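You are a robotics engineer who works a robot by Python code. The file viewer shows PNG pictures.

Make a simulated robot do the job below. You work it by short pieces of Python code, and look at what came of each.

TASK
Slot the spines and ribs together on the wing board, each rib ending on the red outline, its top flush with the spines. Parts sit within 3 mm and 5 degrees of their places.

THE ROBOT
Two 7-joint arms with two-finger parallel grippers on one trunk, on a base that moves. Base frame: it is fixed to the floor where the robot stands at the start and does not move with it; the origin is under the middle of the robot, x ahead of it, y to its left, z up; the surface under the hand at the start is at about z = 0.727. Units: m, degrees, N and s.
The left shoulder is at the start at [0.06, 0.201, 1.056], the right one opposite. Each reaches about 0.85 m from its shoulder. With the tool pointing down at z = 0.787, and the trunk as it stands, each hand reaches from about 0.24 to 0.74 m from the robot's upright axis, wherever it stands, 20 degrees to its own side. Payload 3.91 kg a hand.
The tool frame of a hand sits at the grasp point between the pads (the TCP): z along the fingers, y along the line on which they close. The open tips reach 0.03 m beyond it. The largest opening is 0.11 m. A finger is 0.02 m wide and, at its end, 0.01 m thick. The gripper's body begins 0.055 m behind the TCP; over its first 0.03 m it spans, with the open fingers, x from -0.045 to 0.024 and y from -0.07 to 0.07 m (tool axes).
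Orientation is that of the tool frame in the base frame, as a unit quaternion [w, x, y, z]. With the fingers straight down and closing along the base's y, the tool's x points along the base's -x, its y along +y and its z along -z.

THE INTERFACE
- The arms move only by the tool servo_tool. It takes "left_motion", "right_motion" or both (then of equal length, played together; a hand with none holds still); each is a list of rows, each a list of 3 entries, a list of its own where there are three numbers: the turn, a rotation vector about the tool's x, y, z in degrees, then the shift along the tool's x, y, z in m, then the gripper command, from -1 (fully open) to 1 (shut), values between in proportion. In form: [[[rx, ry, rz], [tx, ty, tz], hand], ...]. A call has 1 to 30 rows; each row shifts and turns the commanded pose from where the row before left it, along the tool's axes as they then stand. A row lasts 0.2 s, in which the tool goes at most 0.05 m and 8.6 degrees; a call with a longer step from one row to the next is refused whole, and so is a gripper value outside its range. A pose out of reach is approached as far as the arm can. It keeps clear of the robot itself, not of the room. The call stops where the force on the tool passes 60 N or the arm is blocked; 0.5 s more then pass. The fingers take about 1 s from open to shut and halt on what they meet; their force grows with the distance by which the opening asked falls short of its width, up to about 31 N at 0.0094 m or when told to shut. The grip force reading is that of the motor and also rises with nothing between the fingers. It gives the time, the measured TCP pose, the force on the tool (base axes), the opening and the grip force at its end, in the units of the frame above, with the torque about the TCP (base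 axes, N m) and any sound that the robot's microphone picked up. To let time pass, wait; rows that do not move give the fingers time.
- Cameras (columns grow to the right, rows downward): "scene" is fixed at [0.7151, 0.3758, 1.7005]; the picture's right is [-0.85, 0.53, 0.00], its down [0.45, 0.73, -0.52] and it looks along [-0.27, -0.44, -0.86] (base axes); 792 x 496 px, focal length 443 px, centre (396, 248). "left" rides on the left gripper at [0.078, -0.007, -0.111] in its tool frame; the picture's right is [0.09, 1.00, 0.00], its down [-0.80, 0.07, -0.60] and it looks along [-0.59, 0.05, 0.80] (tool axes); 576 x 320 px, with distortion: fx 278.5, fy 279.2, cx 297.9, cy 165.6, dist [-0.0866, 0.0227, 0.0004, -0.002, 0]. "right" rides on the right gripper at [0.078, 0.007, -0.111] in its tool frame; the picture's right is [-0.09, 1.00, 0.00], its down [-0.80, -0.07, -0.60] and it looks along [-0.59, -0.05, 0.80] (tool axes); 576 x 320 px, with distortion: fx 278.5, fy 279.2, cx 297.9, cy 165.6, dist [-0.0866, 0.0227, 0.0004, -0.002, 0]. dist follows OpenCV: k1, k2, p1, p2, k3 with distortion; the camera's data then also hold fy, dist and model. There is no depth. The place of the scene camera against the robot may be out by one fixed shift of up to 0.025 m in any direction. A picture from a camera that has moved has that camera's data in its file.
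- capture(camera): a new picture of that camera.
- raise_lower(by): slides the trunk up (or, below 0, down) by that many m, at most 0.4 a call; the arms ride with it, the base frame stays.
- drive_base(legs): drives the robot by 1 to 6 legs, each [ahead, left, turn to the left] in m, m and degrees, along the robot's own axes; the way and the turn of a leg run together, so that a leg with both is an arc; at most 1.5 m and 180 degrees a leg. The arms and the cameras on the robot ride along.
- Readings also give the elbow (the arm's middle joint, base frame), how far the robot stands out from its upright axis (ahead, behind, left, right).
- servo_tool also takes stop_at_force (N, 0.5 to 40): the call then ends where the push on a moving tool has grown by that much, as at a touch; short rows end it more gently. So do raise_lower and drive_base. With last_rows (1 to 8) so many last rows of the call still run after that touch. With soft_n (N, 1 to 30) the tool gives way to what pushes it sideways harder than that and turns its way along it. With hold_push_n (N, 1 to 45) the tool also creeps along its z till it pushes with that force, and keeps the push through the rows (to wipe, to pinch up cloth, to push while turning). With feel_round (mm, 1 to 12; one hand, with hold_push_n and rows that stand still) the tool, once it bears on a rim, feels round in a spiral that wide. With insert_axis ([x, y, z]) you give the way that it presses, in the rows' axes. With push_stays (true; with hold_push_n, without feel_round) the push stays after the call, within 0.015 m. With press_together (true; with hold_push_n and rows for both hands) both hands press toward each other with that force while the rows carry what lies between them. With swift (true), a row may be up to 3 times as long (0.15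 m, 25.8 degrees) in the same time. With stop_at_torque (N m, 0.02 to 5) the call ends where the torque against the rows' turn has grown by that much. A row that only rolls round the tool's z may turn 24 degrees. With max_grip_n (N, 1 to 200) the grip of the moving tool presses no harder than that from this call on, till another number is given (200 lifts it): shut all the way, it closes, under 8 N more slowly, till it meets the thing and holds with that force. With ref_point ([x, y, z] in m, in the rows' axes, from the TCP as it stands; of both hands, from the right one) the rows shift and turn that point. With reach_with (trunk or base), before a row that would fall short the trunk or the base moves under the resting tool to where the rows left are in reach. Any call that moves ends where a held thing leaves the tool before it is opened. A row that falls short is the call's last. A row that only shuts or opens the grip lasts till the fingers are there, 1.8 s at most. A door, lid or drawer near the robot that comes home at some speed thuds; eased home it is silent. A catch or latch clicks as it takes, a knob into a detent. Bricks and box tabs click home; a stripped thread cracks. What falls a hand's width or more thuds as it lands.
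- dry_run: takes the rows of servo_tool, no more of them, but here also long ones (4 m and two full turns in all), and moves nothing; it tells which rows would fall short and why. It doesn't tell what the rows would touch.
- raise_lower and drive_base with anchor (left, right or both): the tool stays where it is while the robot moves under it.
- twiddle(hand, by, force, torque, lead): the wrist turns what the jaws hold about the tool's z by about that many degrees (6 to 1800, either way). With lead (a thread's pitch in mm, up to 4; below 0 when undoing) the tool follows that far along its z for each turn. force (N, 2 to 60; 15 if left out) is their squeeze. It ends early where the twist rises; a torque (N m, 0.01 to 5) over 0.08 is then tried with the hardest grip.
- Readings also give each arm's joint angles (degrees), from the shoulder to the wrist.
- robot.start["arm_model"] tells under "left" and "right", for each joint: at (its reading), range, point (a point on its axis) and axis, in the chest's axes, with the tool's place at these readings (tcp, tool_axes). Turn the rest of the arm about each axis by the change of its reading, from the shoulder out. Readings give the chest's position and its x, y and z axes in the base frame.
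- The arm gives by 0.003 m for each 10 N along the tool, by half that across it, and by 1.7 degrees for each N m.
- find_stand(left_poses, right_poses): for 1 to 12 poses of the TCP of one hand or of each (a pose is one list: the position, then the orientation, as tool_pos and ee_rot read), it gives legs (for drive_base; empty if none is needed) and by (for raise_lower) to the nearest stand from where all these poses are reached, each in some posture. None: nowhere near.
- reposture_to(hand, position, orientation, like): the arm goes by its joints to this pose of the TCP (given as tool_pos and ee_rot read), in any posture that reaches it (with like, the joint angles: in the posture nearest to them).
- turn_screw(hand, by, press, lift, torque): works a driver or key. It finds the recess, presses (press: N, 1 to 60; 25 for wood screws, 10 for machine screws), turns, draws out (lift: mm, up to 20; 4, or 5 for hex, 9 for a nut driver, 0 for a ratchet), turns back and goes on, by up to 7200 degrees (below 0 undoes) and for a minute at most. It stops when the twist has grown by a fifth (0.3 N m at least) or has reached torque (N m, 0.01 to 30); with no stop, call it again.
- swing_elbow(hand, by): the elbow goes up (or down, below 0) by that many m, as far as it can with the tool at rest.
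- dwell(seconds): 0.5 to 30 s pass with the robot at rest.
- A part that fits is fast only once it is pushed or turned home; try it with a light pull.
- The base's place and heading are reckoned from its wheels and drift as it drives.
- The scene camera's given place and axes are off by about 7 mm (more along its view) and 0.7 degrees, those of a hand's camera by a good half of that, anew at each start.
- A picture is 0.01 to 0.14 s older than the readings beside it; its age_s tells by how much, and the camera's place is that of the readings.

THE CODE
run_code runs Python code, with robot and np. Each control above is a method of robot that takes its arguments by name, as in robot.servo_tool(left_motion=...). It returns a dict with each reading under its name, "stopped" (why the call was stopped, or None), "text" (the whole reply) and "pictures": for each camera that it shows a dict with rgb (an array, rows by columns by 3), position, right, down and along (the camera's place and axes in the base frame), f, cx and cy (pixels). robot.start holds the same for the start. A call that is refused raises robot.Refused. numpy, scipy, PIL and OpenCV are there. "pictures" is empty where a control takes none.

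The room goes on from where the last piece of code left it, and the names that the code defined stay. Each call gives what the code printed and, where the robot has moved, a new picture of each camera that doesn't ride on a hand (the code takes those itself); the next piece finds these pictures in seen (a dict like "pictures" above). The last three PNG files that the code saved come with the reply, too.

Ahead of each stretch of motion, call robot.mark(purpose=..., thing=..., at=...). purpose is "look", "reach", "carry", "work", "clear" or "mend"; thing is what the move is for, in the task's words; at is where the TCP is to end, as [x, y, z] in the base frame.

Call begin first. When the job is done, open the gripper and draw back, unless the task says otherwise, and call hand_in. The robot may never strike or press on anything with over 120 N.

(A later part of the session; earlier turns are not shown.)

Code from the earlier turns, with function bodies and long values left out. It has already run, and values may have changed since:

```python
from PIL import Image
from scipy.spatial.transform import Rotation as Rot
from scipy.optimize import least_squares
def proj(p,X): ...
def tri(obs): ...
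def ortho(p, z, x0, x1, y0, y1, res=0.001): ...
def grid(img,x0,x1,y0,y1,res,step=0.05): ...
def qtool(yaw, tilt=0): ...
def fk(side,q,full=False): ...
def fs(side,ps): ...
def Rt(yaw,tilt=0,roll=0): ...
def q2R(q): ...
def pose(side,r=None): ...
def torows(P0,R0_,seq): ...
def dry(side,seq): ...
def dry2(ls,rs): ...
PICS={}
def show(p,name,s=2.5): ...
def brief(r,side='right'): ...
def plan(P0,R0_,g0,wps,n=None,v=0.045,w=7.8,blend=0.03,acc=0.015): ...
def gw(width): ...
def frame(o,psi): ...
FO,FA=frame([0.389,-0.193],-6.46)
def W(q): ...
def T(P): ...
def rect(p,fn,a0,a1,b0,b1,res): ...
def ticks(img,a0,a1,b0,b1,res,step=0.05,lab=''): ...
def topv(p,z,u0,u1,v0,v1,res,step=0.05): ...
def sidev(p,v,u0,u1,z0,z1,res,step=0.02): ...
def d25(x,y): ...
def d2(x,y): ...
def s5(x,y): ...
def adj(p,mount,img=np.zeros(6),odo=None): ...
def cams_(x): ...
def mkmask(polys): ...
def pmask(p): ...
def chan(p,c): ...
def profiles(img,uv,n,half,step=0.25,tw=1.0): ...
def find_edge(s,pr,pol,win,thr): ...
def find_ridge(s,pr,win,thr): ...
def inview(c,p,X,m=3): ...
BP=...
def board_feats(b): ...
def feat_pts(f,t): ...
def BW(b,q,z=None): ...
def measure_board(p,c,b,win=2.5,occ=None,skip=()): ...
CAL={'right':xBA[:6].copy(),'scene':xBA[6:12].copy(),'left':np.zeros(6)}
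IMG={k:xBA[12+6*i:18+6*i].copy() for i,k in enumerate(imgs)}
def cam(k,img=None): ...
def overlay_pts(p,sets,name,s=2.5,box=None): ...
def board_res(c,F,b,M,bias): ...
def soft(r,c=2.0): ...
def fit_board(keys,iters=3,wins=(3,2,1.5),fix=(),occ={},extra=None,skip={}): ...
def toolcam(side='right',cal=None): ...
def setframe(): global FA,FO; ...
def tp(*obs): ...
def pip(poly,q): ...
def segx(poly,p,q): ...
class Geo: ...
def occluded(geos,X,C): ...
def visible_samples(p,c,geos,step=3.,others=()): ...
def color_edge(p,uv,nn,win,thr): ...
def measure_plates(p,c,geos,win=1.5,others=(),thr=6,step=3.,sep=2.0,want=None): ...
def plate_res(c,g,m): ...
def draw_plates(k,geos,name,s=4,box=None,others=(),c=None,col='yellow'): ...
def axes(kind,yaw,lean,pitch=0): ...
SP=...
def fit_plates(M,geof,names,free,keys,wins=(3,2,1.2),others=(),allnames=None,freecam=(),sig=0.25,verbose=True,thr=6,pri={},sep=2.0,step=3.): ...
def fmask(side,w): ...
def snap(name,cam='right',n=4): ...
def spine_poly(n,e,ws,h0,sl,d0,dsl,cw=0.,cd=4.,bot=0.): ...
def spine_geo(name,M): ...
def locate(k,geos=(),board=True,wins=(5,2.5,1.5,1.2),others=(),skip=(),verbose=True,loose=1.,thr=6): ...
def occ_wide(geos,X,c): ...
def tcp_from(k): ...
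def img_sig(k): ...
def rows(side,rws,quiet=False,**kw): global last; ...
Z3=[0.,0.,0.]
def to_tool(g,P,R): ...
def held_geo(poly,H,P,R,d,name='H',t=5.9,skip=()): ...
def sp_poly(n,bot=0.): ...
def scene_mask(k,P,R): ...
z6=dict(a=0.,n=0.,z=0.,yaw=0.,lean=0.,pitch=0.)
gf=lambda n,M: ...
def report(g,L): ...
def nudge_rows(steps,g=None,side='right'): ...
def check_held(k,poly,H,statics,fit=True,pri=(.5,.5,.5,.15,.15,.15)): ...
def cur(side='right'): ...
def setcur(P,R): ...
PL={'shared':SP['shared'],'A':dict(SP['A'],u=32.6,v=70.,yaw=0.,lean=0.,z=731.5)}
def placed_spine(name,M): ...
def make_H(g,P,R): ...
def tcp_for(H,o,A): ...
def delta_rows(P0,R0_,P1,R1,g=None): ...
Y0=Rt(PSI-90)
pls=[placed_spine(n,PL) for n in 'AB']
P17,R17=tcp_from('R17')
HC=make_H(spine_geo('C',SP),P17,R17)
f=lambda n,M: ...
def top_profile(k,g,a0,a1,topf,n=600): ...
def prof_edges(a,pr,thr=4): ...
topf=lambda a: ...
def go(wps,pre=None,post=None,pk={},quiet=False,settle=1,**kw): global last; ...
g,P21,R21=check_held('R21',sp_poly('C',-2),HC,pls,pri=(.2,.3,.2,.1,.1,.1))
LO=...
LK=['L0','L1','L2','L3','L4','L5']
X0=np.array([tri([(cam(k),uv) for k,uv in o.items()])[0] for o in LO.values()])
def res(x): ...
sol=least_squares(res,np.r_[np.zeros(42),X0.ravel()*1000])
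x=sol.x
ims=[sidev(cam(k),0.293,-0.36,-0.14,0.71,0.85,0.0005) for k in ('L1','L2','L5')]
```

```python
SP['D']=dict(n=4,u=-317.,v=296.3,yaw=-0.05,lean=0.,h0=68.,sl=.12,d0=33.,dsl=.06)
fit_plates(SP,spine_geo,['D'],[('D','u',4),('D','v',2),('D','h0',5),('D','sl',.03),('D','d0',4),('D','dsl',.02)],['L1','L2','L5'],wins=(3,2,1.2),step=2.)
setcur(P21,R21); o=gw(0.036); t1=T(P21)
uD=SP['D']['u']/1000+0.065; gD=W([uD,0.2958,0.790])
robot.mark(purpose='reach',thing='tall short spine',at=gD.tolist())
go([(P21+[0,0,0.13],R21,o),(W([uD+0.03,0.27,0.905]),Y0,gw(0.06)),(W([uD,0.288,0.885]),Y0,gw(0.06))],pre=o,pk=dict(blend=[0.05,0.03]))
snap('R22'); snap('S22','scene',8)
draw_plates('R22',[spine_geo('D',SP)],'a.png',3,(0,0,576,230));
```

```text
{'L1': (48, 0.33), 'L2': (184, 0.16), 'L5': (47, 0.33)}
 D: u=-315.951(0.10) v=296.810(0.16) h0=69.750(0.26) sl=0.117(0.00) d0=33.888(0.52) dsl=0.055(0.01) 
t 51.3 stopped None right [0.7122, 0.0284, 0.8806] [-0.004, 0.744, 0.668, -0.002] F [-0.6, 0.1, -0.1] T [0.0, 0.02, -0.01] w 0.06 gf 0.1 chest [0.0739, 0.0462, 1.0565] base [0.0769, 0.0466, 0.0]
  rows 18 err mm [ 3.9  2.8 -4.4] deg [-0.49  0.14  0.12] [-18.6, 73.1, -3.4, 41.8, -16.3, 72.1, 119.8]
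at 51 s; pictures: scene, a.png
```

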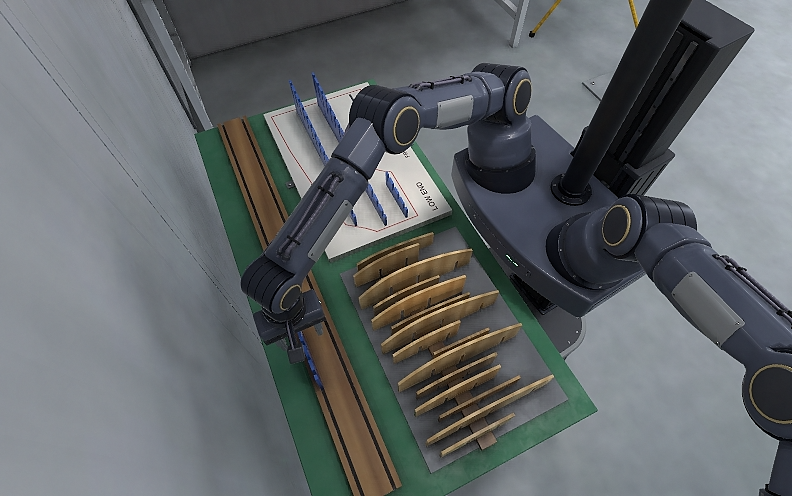

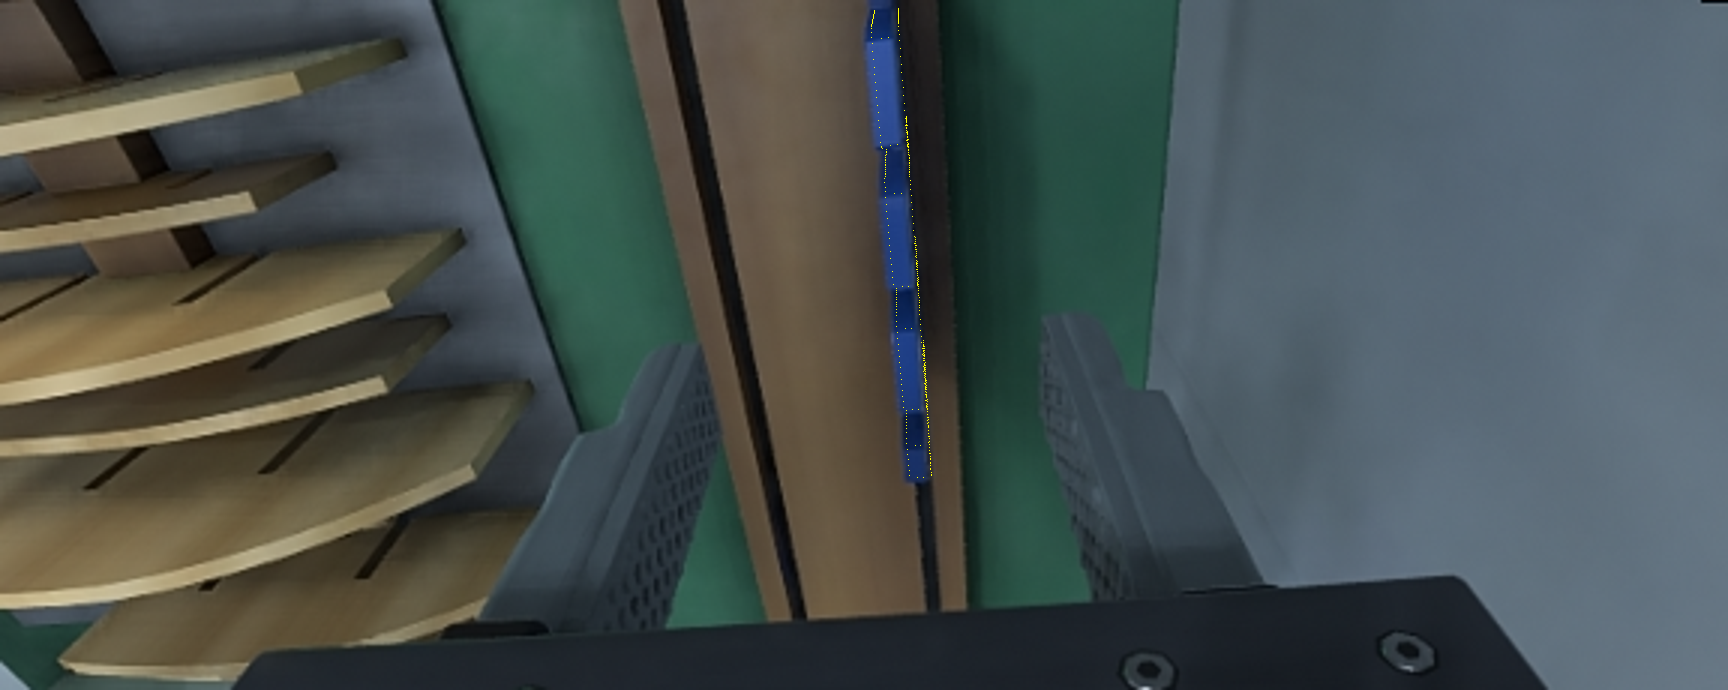

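```python
locate('R22',[spine_geo('D',SP)],board=False); P22,R22=tcp_from('R22'); setcur(P22,R22); print(T(P22))
gD=W([uD,(SP['D']['v']-0.4)/1000,0.790])
go([(gD+[0,0,0.05],Y0,gw(0.04)),(gD,Y0,gw(0.03))])
snap('R23'); locate('R23',[spine_geo('D',SP)],board=False)
fit_plates(SP,spine_geo,['D'],[('D','u',4),('D','v',2),('D','h0',5),('D','sl',.03),('D','d0',4),('D','dsl',.02),('D','yaw',.1),('D','lean',.3)],['L1','L2','L5','R22','R23'],wins=(2,1.2),step=1.5,freecam=('R22','R23'))
P23,R23=tcp_from('R23'); print(T(P23),Rot.from_matrix(R23@Y0.T).as_rotvec(degrees=True)@FA.T)
draw_plates('R23',[spine_geo('D',SP)],'a.png',3,(0,0,576,230));
q=SP['D']; print(prof_edges(*top_profile('R23',spine_geo('D',SP),15,130,topf),8))
```

```text
R22 img [ 0.01  0.02  0.    1.09  0.05 -1.45] sd [0.1  0.09 0.06 0.16 0.24 0.46] board (0, 0) plates (168, 0.55)
[-0.2469  0.292   0.8789]
t 53.3 stopped None right [0.7157, 0.0314, 0.791] [0.002, 0.745, 0.667, 0.0] F [0.6, -0.2, -0.7] T [0.0, 0.02, -0.02] w 0.0304 gf 0.1 chest [0.0739, 0.0463, 1.0565] base [0.0769, 0.0466, 0.0]
  rows 6 err mm [ 0.5 -2.5  1. ] deg [ 0.17 -0.15 -0.04] [-16.5, 82.5, -4.7, 39.0, -16.4, 64.8, 119.9]
R23 img [ 0.01 -0.01 -0.1   1.5   0.31 -1.26] sd [0.1  0.07 0.05 0.06 0.19 0.36] board (0, 0) plates (131, 0.22)
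{'L1': (67, 0.43), 'L2': (248, 0.18), 'L5': (65, 0.16), 'R22': (219, 0.55), 'R23': (171, 0.19)}
 D: u=-316.046(0.08) v=296.572(0.16) h0=70.010(0.21) sl=0.118(0.00) d0=34.483(0.44) dsl=0.039(0.01) yaw=-0.024(0.05) lean=0.010(0.09) 
R22 [-0.    0.06  0.01  0.94 -0.06 -1.75]
R23 [-0.01 -0.06 -0.11  1.3   0.57 -1.04]
[-0.251   0.2952  0.7901] [ 0.1549 -0.1575 -0.067 ]
[(16.88, 14), (19.57, 35), (40.86, -34), (51.57, 9), (52.63, -10), (73.54, -37), (84.27, 19), (87.12, -11), (124.74, -10)]
at 53 s; pictures: scene, a.png
```

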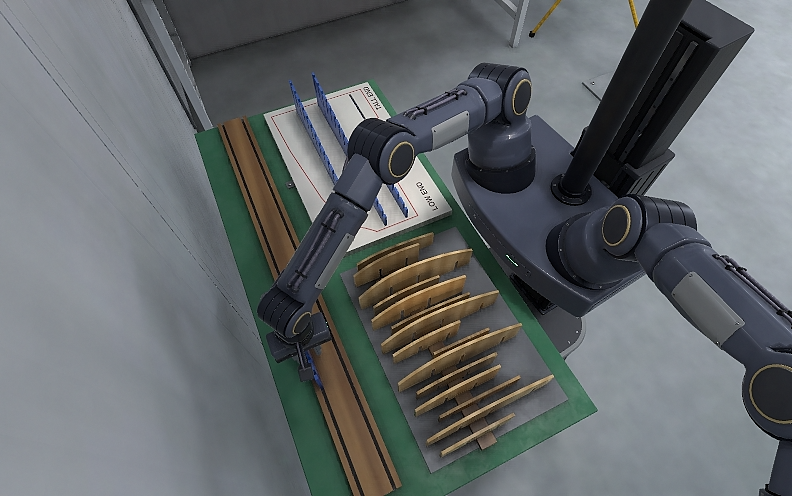

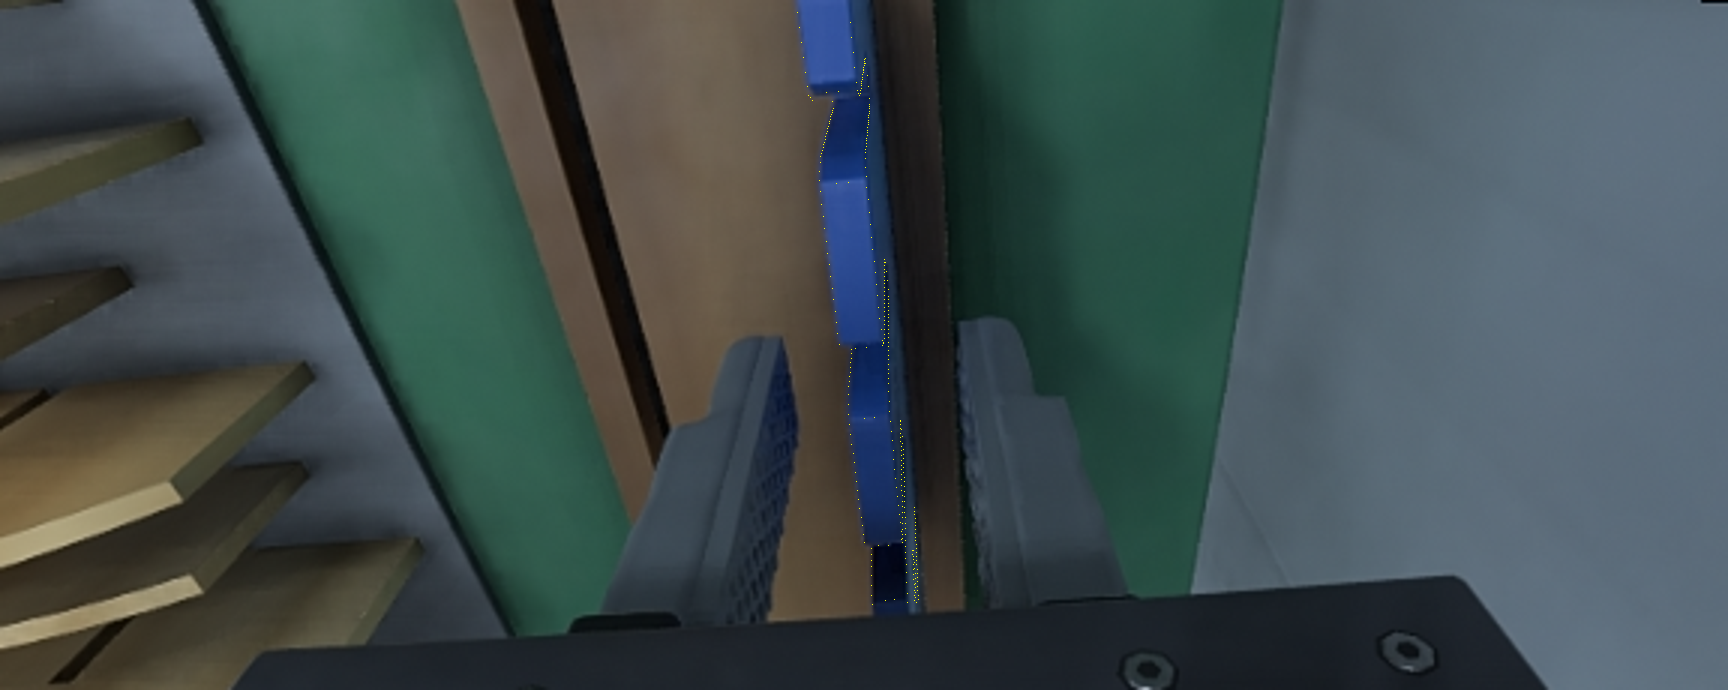

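```python
rows('right',nudge_rows([(0,0.9,0.)],g=gw(0.024))+[[Z3,Z3,1.]])
snap('R24'); P24,R24=pose('right'); c=adj(PICS['R24'],np.zeros(6)); 
IMG['R24']=np.zeros(6); Pp,Rp=tcp_from('R24'); print(T(Pp),T(P24))
P24=P23+0.0009*FA[1]; R24=R23
# pin the picture to this pose
def pin(k,P,R):
    IMG[k]=np.zeros(6)
    for _ in range(3):
        P1,R1=tcp_from(k); IMG[k][:3]+=Rot.from_matrix(R@R1.T).as_rotvec(degrees=True); P1,R1=tcp_from(k); IMG[k][3:]+=(P-P1)*1000
pin('R24',P24,R24)
HD=make_H(spine_geo('D',SP),P24,R24)
M={'H':dict(z6)}; f=lambda n,M:held_geo(sp_poly('D',0),HD,P24,R24,M['H'],skip=(0,))
PICS['R24']['mask']=fmask('right',0.012)
fit_plates(M,f,['H'],[('H',b,s) for b,s in zip(z6,(1.5,.3,2,.15,.15,.1))],['R24'],wins=(3,2,1.2),step=1.5,pri={('H',b):0 for b in z6})
print(prof_edges(*top_profile('R24',f('H',M),15,130,topf),8))
print(prof_edges(*top_profile('R22',spine_geo('D',SP),15,130,topf),8))
draw_plates('R24',[f('H',M)],'a.png',6,(250,0,330,210));
```

```text
t 54.3 stopped None right [0.716, 0.032, 0.7914] [0.002, 0.745, 0.667, -0.002] F [0.4, 0.2, -0.2] T [0.0, 0.0, 0.01] w 0.0053 gf 32.0 chest [0.0739, 0.0463, 1.0565] base [0.0769, 0.0466, 0.0]
[-0.2517  0.2949  0.7919] [-0.2511  0.2942  0.7914]
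{'R24': (135, 0.28)}
 H: a=0.685(0.13) n=-0.105(0.05) z=-1.968(0.32) yaw=0.294(0.05) lean=0.170(0.09) pitch=-0.014(0.10) 
[(17.07, 14), (19.77, 34), (41.33, -33), (51.04, 9), (52.93, -19), (58.18, -9), (126.49, -12)]
[(20.08, 42), (41.12, -41), (52.07, 23), (73.5, -37), (83.94, 22), (105.4, -28), (115.91, 17), (125.58, -26)]
at 54 s; pictures: scene, a.png
```

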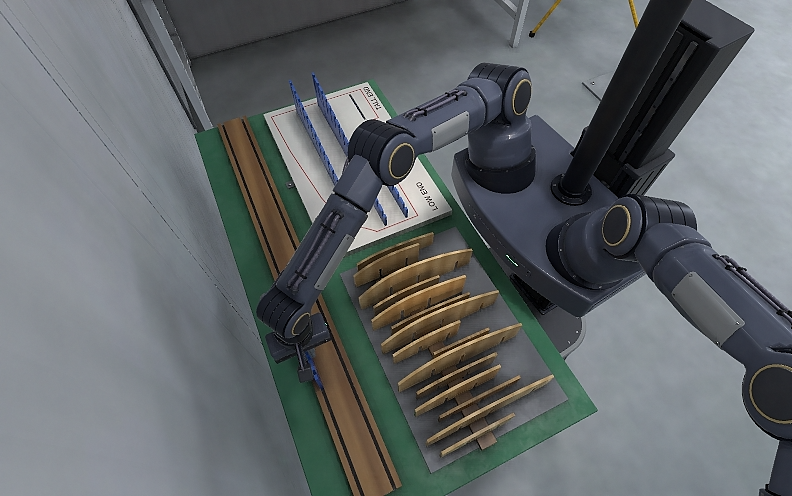

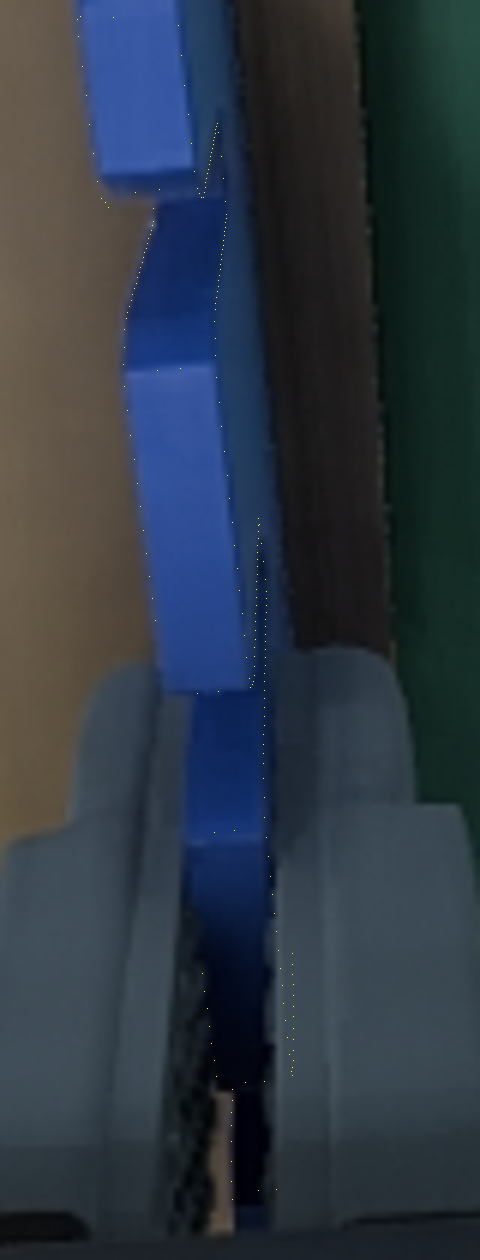

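```python
def teeth_fit(k,g,name,a_list,win=1.6):
    q=SP[name]; tf=lambda a:q['h0']+q['sl']*(a-14.75); c=cam(k); obs=[]
    for a0,pol in a_list:
        e=[e for e in prof_edges(*top_profile(k,g,a0-5,a0+5,tf,120),2) if abs(e[0]-a0)<win and e[1]*pol>0]
        if e: e=max(e,key=lambda e:abs(e[1])); obs.append((a0,e[0]))
    obs=np.array(obs); uv=proj(c,g.w(np.stack([obs[:,1],0*obs[:,1],tf(obs[:,1])],1)))
    sg=np.array([1 if (a-14.75)%32<16 else -1 for a in obs[:,0]])
    f=lambda x:np.r_[(proj(c,g.w(np.stack([obs[:,0]+x[0]+sg*x[2],0*obs[:,1],tf(obs[:,0])+x[1]],1)))-uv)[:,1]/0.3,x[1]/1.5,x[2]/0.15]
    s=least_squares(f,np.zeros(3)); print(obs.round(2).tolist(),'a,z,dw',s.x.round(2),np.sqrt(np.diag(np.linalg.inv(s.jac.T@s.jac))).round(2),s.fun.round(1)); return s.x
AL=[(14.75+32*i+s*5.3,s) for i in range(4) for s in(-1,1)]
xD=teeth_fit('R24',held_geo(sp_poly('D',0),HD,P24,R24,z6),'D',AL[:6])
teeth_fit('R23',spine_geo('D',SP),'D',AL[:6]); teeth_fit('R22',spine_geo('D',SP),'D',AL[1:])
teeth_fit('R17',held_geo(sp_poly('C',0),HC,P17,R17,z6),'C',AL[:6]);teeth_fit('R16',spine_geo('C',SP),'C',AL[:6]);
```

```text
[[9.45, 8.8], [20.05, 19.94], [41.45, 41.05], [52.05, 50.73], [73.45, 73.57], [84.05, 84.44]] a,z,dw [-0.69  0.56 -0.01] [0.11 0.22 0.05] [ 0.9 -3.7  0.2  7.2 -1.8 -2.9  0.4 -0. ]
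[[9.45, 8.49], [20.05, 19.62], [41.45, 40.82], [52.05, 51.71], [73.45, 73.57], [84.05, 84.26]] a,z,dw [-1.04  1.21  0.12] [0.11 0.21 0.05] [ 0.4 -1.2  0.9  1.2 -1.4  0.1  0.8  0.8]
[[20.05, 20.1], [41.45, 41.09], [52.05, 52.1], [73.45, 73.54], [84.05, 84.01], [105.45, 105.45], [116.05, 115.9]] a,z,dw [-0.08  0.05  0.05] [0.18 0.46 0.07] [-0.4  1.3 -0.3 -0.9  0.2 -0.4  0.6  0.   0.4]
[[9.45, 9.73], [20.05, 20.63], [41.45, 41.47], [52.05, 51.62], [73.45, 73.42], [84.05, 83.76]] a,z,dw [ 0.61 -1.11  0.03] [0.12 0.24 0.05] [ 0.8 -2.3  0.2  3.  -1.5 -0.2 -0.7  0.2]
[[9.45, 9.47], [20.05, 20.49], [41.45, 41.53], [52.05, 51.92], [73.45, 73.36], [84.05, 84.09]] a,z,dw [ 0.3  -0.44  0.1 ] [0.12 0.24 0.05] [ 0.9 -1.5 -0.7  1.8 -0.3 -0.3 -0.3  0.7]
at 54 s; pictures: none, as the robot has not moved
```

```python
HD=to_tool(held_geo(sp_poly('D',0),HD,P24,R24,dict(z6,a=-0.75,z=0.7)),P24,R24)
Pt,Rt_=tcp_for(HD,W([0.3847,-0.105,0.7485]),axes('u',0,0)); print(T(Pt),Rot.from_matrix(Rt_@Y0.T).as_rotvec(degrees=True)@FA.T)
setcur(P24,R24); t1=T(P24); t2=T(Pt)
robot.mark(purpose='carry',thing='tall short spine',at=(Pt-[0,0,0.017]).tolist())
go([(W([t1[0]+0.002,t1[1]-0.001,0.87]),R24,1),(W([-0.1,0.22,0.95]),Rt_,1),(W([t2[0],t2[1],0.965]),Rt_,1),(Pt,Rt_,1)],pk=dict(v=0.045,acc=0.012,blend=[0.05,0.08,0.045]))
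pls=[placed_spine(n,PL) for n in 'ABC']
snap('R25')
g,P25,R25=check_held('R25',sp_poly('D',-12),HD,pls,pri=(.02,.3,.02,.1,.1,.02)); report(g,g.poly[1,0])
draw_plates('R25',[g]+pls,'a.png',3,(0,0,576,230));
```

```text
[ 0.4504 -0.1054  0.8139] [ 0.2227 -0.1572  0.0521]
t 60.7 stopped None right [0.2381, -0.6198, 0.8173] [0.002, 0.745, 0.667, -0.002] F [-0.8, -0.3, -0.1] T [0.01, 0.01, 0.02] w 0.0053 gf 30.9 chest [0.0732, 0.0454, 1.0574] base [0.0769, 0.0466, 0.0]
  rows 28 err mm [-1.4 -4.2  3.4] deg [-0.2  -0.17 -0.1 ] [62.3, 35.2, -21.6, 86.3, 12.4, 40.9, 10.4]
R25 img [-0.1   0.01  0.08  0.46  1.09 -0.21] sd [0.03 0.04 0.03 0.07 0.07 0.04] board (78, 0.18) plates (346, 0.33)
{'R25': (147, 0.25)}
 H: a=0.002(0.02) n=0.113(0.05) z=0.000(0.02) yaw=0.070(0.06) lean=0.250(0.03) pitch=-0.000(0.02) 
tcp [ 447.24 -108.65  817.25] read [ 449.1 -109.6  817.3]
 bottom a=0 [ 381.88 -108.14  739.56] bottom a=62 [ 444.63 -108.09  739.88] bottom a=125 [ 507.38 -108.03  740.19] lean -0.07
at 61 s; pictures: scene, a.png
```

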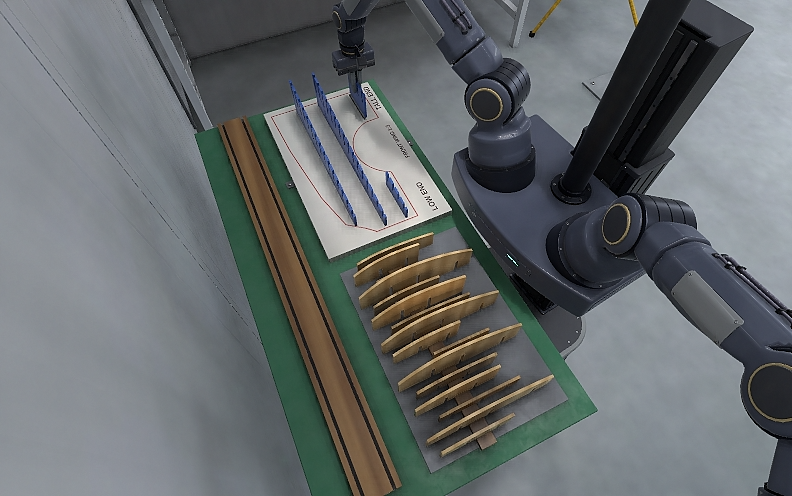

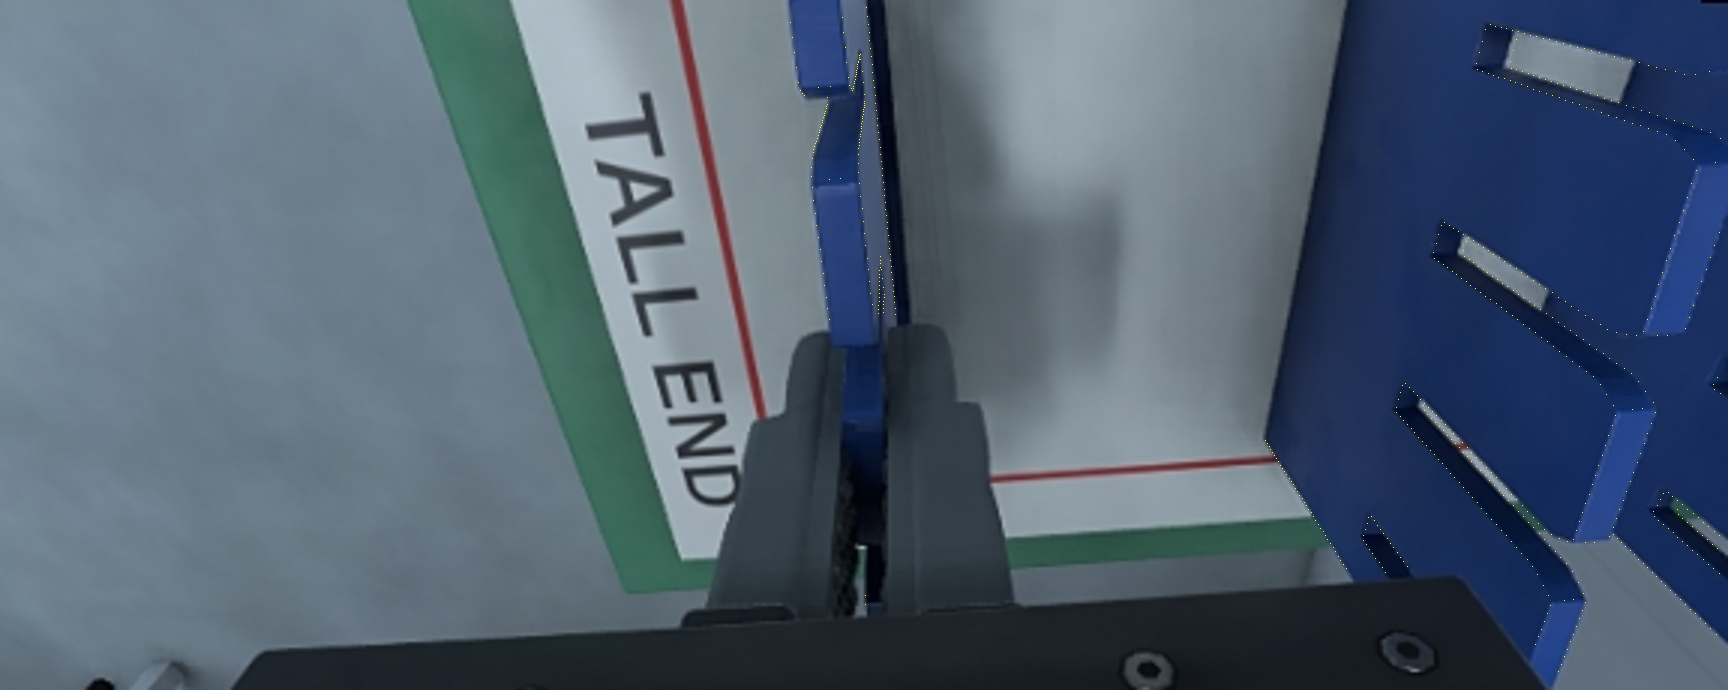

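```python
HD2=to_tool(g,P25,R25)
Pt,Rt_=tcp_for(HD2,W([0.3847,-0.105,0.7445]),axes('u',0,0)); print((T(Pt)-T(P25))*1000,Rot.from_matrix(Rt_@R25.T).as_rotvec(degrees=True)@FA.T)
rows('right',delta_rows(P25,R25,Pt,Rt_)+[[Z3,Z3,1.]])
snap('R26')
g,P26,R26=check_held('R26',sp_poly('D',-12),HD2,pls,pri=(.02,.3,.02,.1,.1,.02)); report(g,g.poly[1,0])
```

```text
[ 3.2072  3.1814 -7.3898] [-0.0724  0.29   -0.0486]
t 61.4 stopped None right [0.2428, -0.6232, 0.8086] [0.0, 0.746, 0.666, 0.001] F [0.4, 0.3, -0.1] T [-0.02, 0.02, -0.02] w 0.0053 gf 30.9 chest [0.0732, 0.0454, 1.0574] base [0.0769, 0.0466, 0.0]
R26 img [-0.09 -0.08  0.07  1.52  0.93  0.12] sd [0.03 0.04 0.03 0.07 0.06 0.04] board (65, 0.18) plates (321, 0.36)
{'R26': (145, 0.27)}
 H: a=0.005(0.02) n=-0.063(0.05) z=0.001(0.02) yaw=-0.055(0.06) lean=-0.143(0.03) pitch=-0.001(0.02) 
tcp [ 450.73 -104.38  809.4 ] read [ 452.  -104.5  808.6]
 bottom a=0 [ 384.78 -103.86  732.21] bottom a=62 [ 447.52 -103.91  732.04] bottom a=125 [ 510.27 -103.96  731.87] lean -0.04
at 61 s; pictures: scene
```

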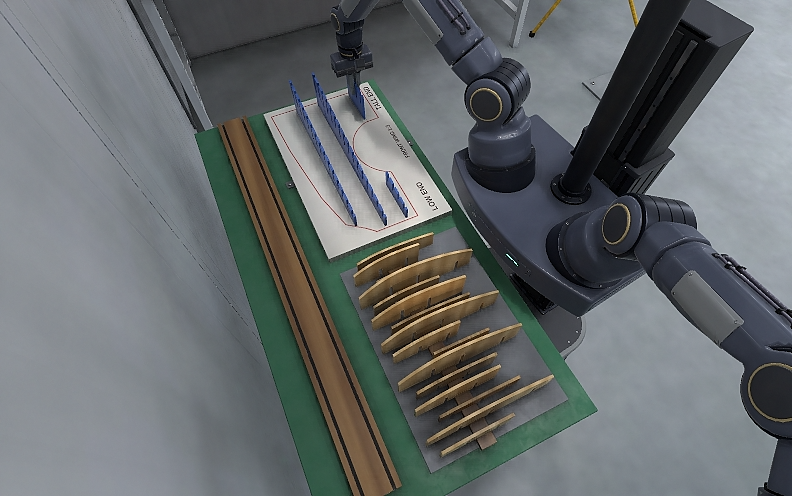

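```python
rows('right',nudge_rows([(0.0,-1.1,-0.5)]+[(0,0,-2.)]*9),stop_at_force=7)
snap('R27')
g,P27,R27=check_held('R27',sp_poly('D',-2),HD2,pls,pri=(.02,.3,.02,.1,.1,.02)); report(g,g.poly[1,0])
```

```text
t 63.6 stopped stopped in row 9 (right hand): the force on the tool changed by as much as was asked; the commanded pose now lies on the row's line, as far along as the tool got right [0.2398, -0.6239, 0.8] [-0.001, 0.745, 0.667, 0.002] F [-1.2, 2.9, 1.8] T [0.02, -0.02, 0.0] w 0.0053 gf 30.9 chest [0.0732, 0.0457, 1.0574] base [0.0769, 0.0466, 0.0]
R27 img [-0.11 -0.05  0.06  0.46  0.58  0.75] sd [0.03 0.04 0.04 0.06 0.07 0.04] board (68, 0.14) plates (251, 0.37)
{'R27': (145, 0.28)}
 H: a=0.003(0.02) n=-0.009(0.05) z=0.000(0.02) yaw=0.017(0.06) lean=-0.020(0.04) pitch=-0.001(0.02) 
tcp [ 451.19 -105.95  799.52] read [ 453.  -107.4  800. ]
 bottom a=0 [ 385.21 -105.4   732.38] bottom a=62 [ 447.96 -105.21  732.17] bottom a=125 [ 510.7  -105.02  731.95] lean -0.25
at 64 s; pictures: scene
```

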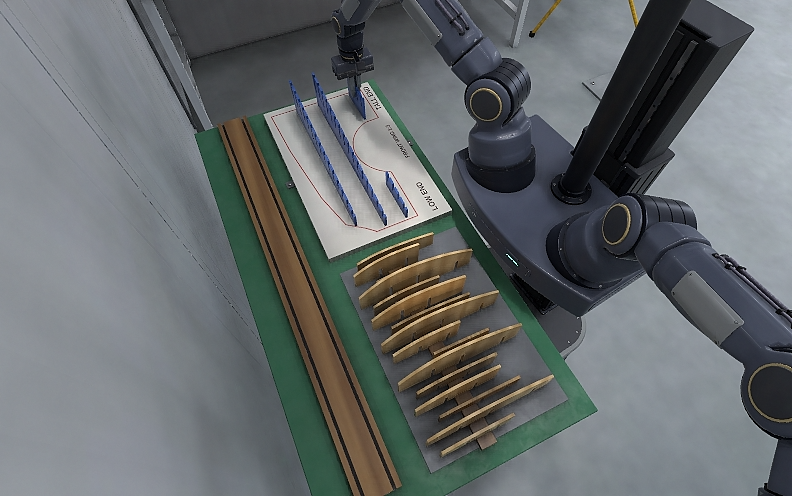

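```python
rows('right',nudge_rows([(-0.4,-0.2,-1.5),(0,0,-1.5)])+[[Z3,Z3,1.]]*2)
snap('R28')
g,P28,R28=check_held('R28',sp_poly('D',-2),HD2,pls,pri=(.02,.3,.02,.1,.1,.02)); report(g,g.poly[1,0])
```

```text
t 64.5 stopped None right [0.2408, -0.6219, 0.7983] [0.004, 0.745, 0.667, 0.001] F [0.8, 4.0, 8.2] T [-0.18, 0.0, 0.0] w 0.0053 gf 30.8 chest [0.0738, 0.047, 1.0577] base [0.0769, 0.0466, 0.0]
R28 img [-0.09 -0.09  0.09  1.24  0.35  1.2 ] sd [0.03 0.04 0.04 0.07 0.07 0.04] board (67, 0.14) plates (247, 0.36)
{'R28': (145, 0.27)}
 H: a=0.003(0.02) n=-0.028(0.05) z=0.000(0.02) yaw=-0.004(0.06) lean=-0.036(0.04) pitch=-0.001(0.02) 
tcp [ 450.7  -106.08  798.99] read [ 450.9 -106.6  798.3]
 bottom a=0 [ 385.22 -105.45  731.37] bottom a=62 [ 447.97 -105.28  731.62] bottom a=125 [ 510.71 -105.11  731.87] lean -0.31
at 65 s; pictures: scene
```

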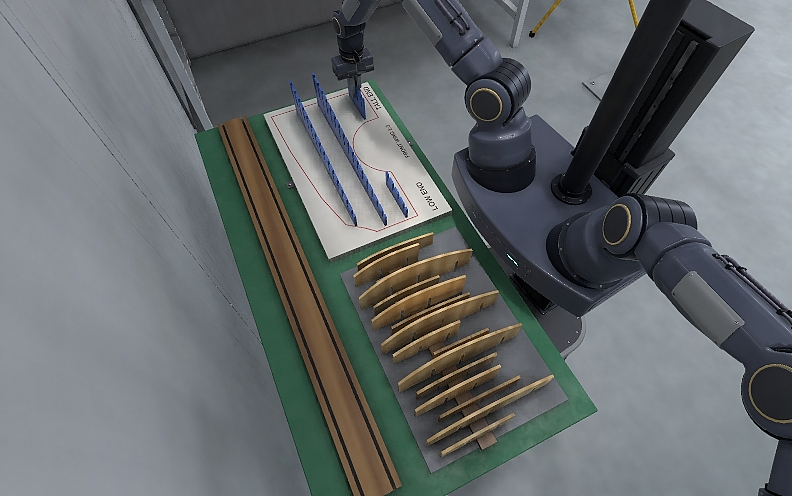

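```python
PL['D']=dict(SP['D'],u=385.,v=-105.,yaw=0.,lean=0.,z=733.4)
def outline(u):
    b=BP; far=np.interp(u,[b['ol'],b['f1u'],b['f2u'],b['f3u'],b['f4u'],b['ot']],[b['f0v'],b['f1v'],b['f2v'],b['f3v'],b['f4v'],b['f5v']])
    near=b['on1'] if u<160 else (b['on2'] if u>375 else b['av']+np.sqrt(b['ar']**2-(u-b['au'])**2)); return near,far
US=15.3+32*np.arange(16)
guess=[7,14,2,10,5,13,0,8,12,3,11,6,15,1,9,4]
def slots_of(k): return ([-60] if k<=3 else [])+([-105] if k>=12 else [])+[0]+([70] if k>=1 else [])
def rib_top(q,a): x=(a-20)/100; return q['h']+q['c1']*x+q['c2']*x*x+q['c3']*x**3
def rib_poly(q,s):
    pl=[(q['vn'],0)]; h=s['ws']/2; cw=s['cw']; cd=s['cd']
    for a in slots_of(q['k']):
        d=rib_top(q,a)*s['df']; pl+=[(a-h-cw,0),(a-h,cd),(a-h,d),(a+h,d),(a+h,cd),(a+h+cw,0)]
    pl.append((q['vf'],0))
    return pl+[(a,rib_top(q,a)) for a in np.linspace(q['vf'],q['vn'],15)]
RB={'shared':dict(ws=6.7,cw=1.5,cd=4.,df=0.5,t=5.9,z0=708.,zs=0.004,bar=722.,b0=15.,b1=50.)}
for i,k in enumerate(guess):
    vn,vf=outline(US[k]); H=39+5*k
    RB['r%d'%i]=dict(k=k,u=-539.+30*i,v=0.,yaw=0.,lean=0.,vn=vn,vf=vf,h=H,c1=0.03*H,c2=-0.2*H if k>3 else -0.12*H,c3=-0.03*H)
def matz(u): s=RB['shared']; return s['z0']+s['zs']*(u+300)
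def rib_geo(n,M):
    q=M[n]; s=M['shared']
    if n=='bar': 
        return Geo([(-15,0),(505,0),(505,14),(-15,14)],35.,W([-0.554,0.033,0.708]),axes('u',0,0),'bar')
    return Geo(rib_poly(q,s),s['t'],W([q['u']/1000,q['v']/1000,(s['z0']+s['zs']*(q['u']+300))/1000]),axes('v',q['yaw'],q['lean']),n)
RB['bar']={}
RN=['r%d'%i for i in range(16)]
gs=[rib_geo(n,RB) for n in RN]; bar=rib_geo('bar',RB)
draw_plates('L2',gs,'a.png',5,(140,0,430,215),others=[bar]); draw_plates('L4',gs,'b.png',5,(140,50,430,215),others=[bar]); draw_plates('S5',gs,'c.png',6,(345,225,565,465),others=[bar]);
```

```text
at 65 s; pictures: a.png, b.png, c.png
```

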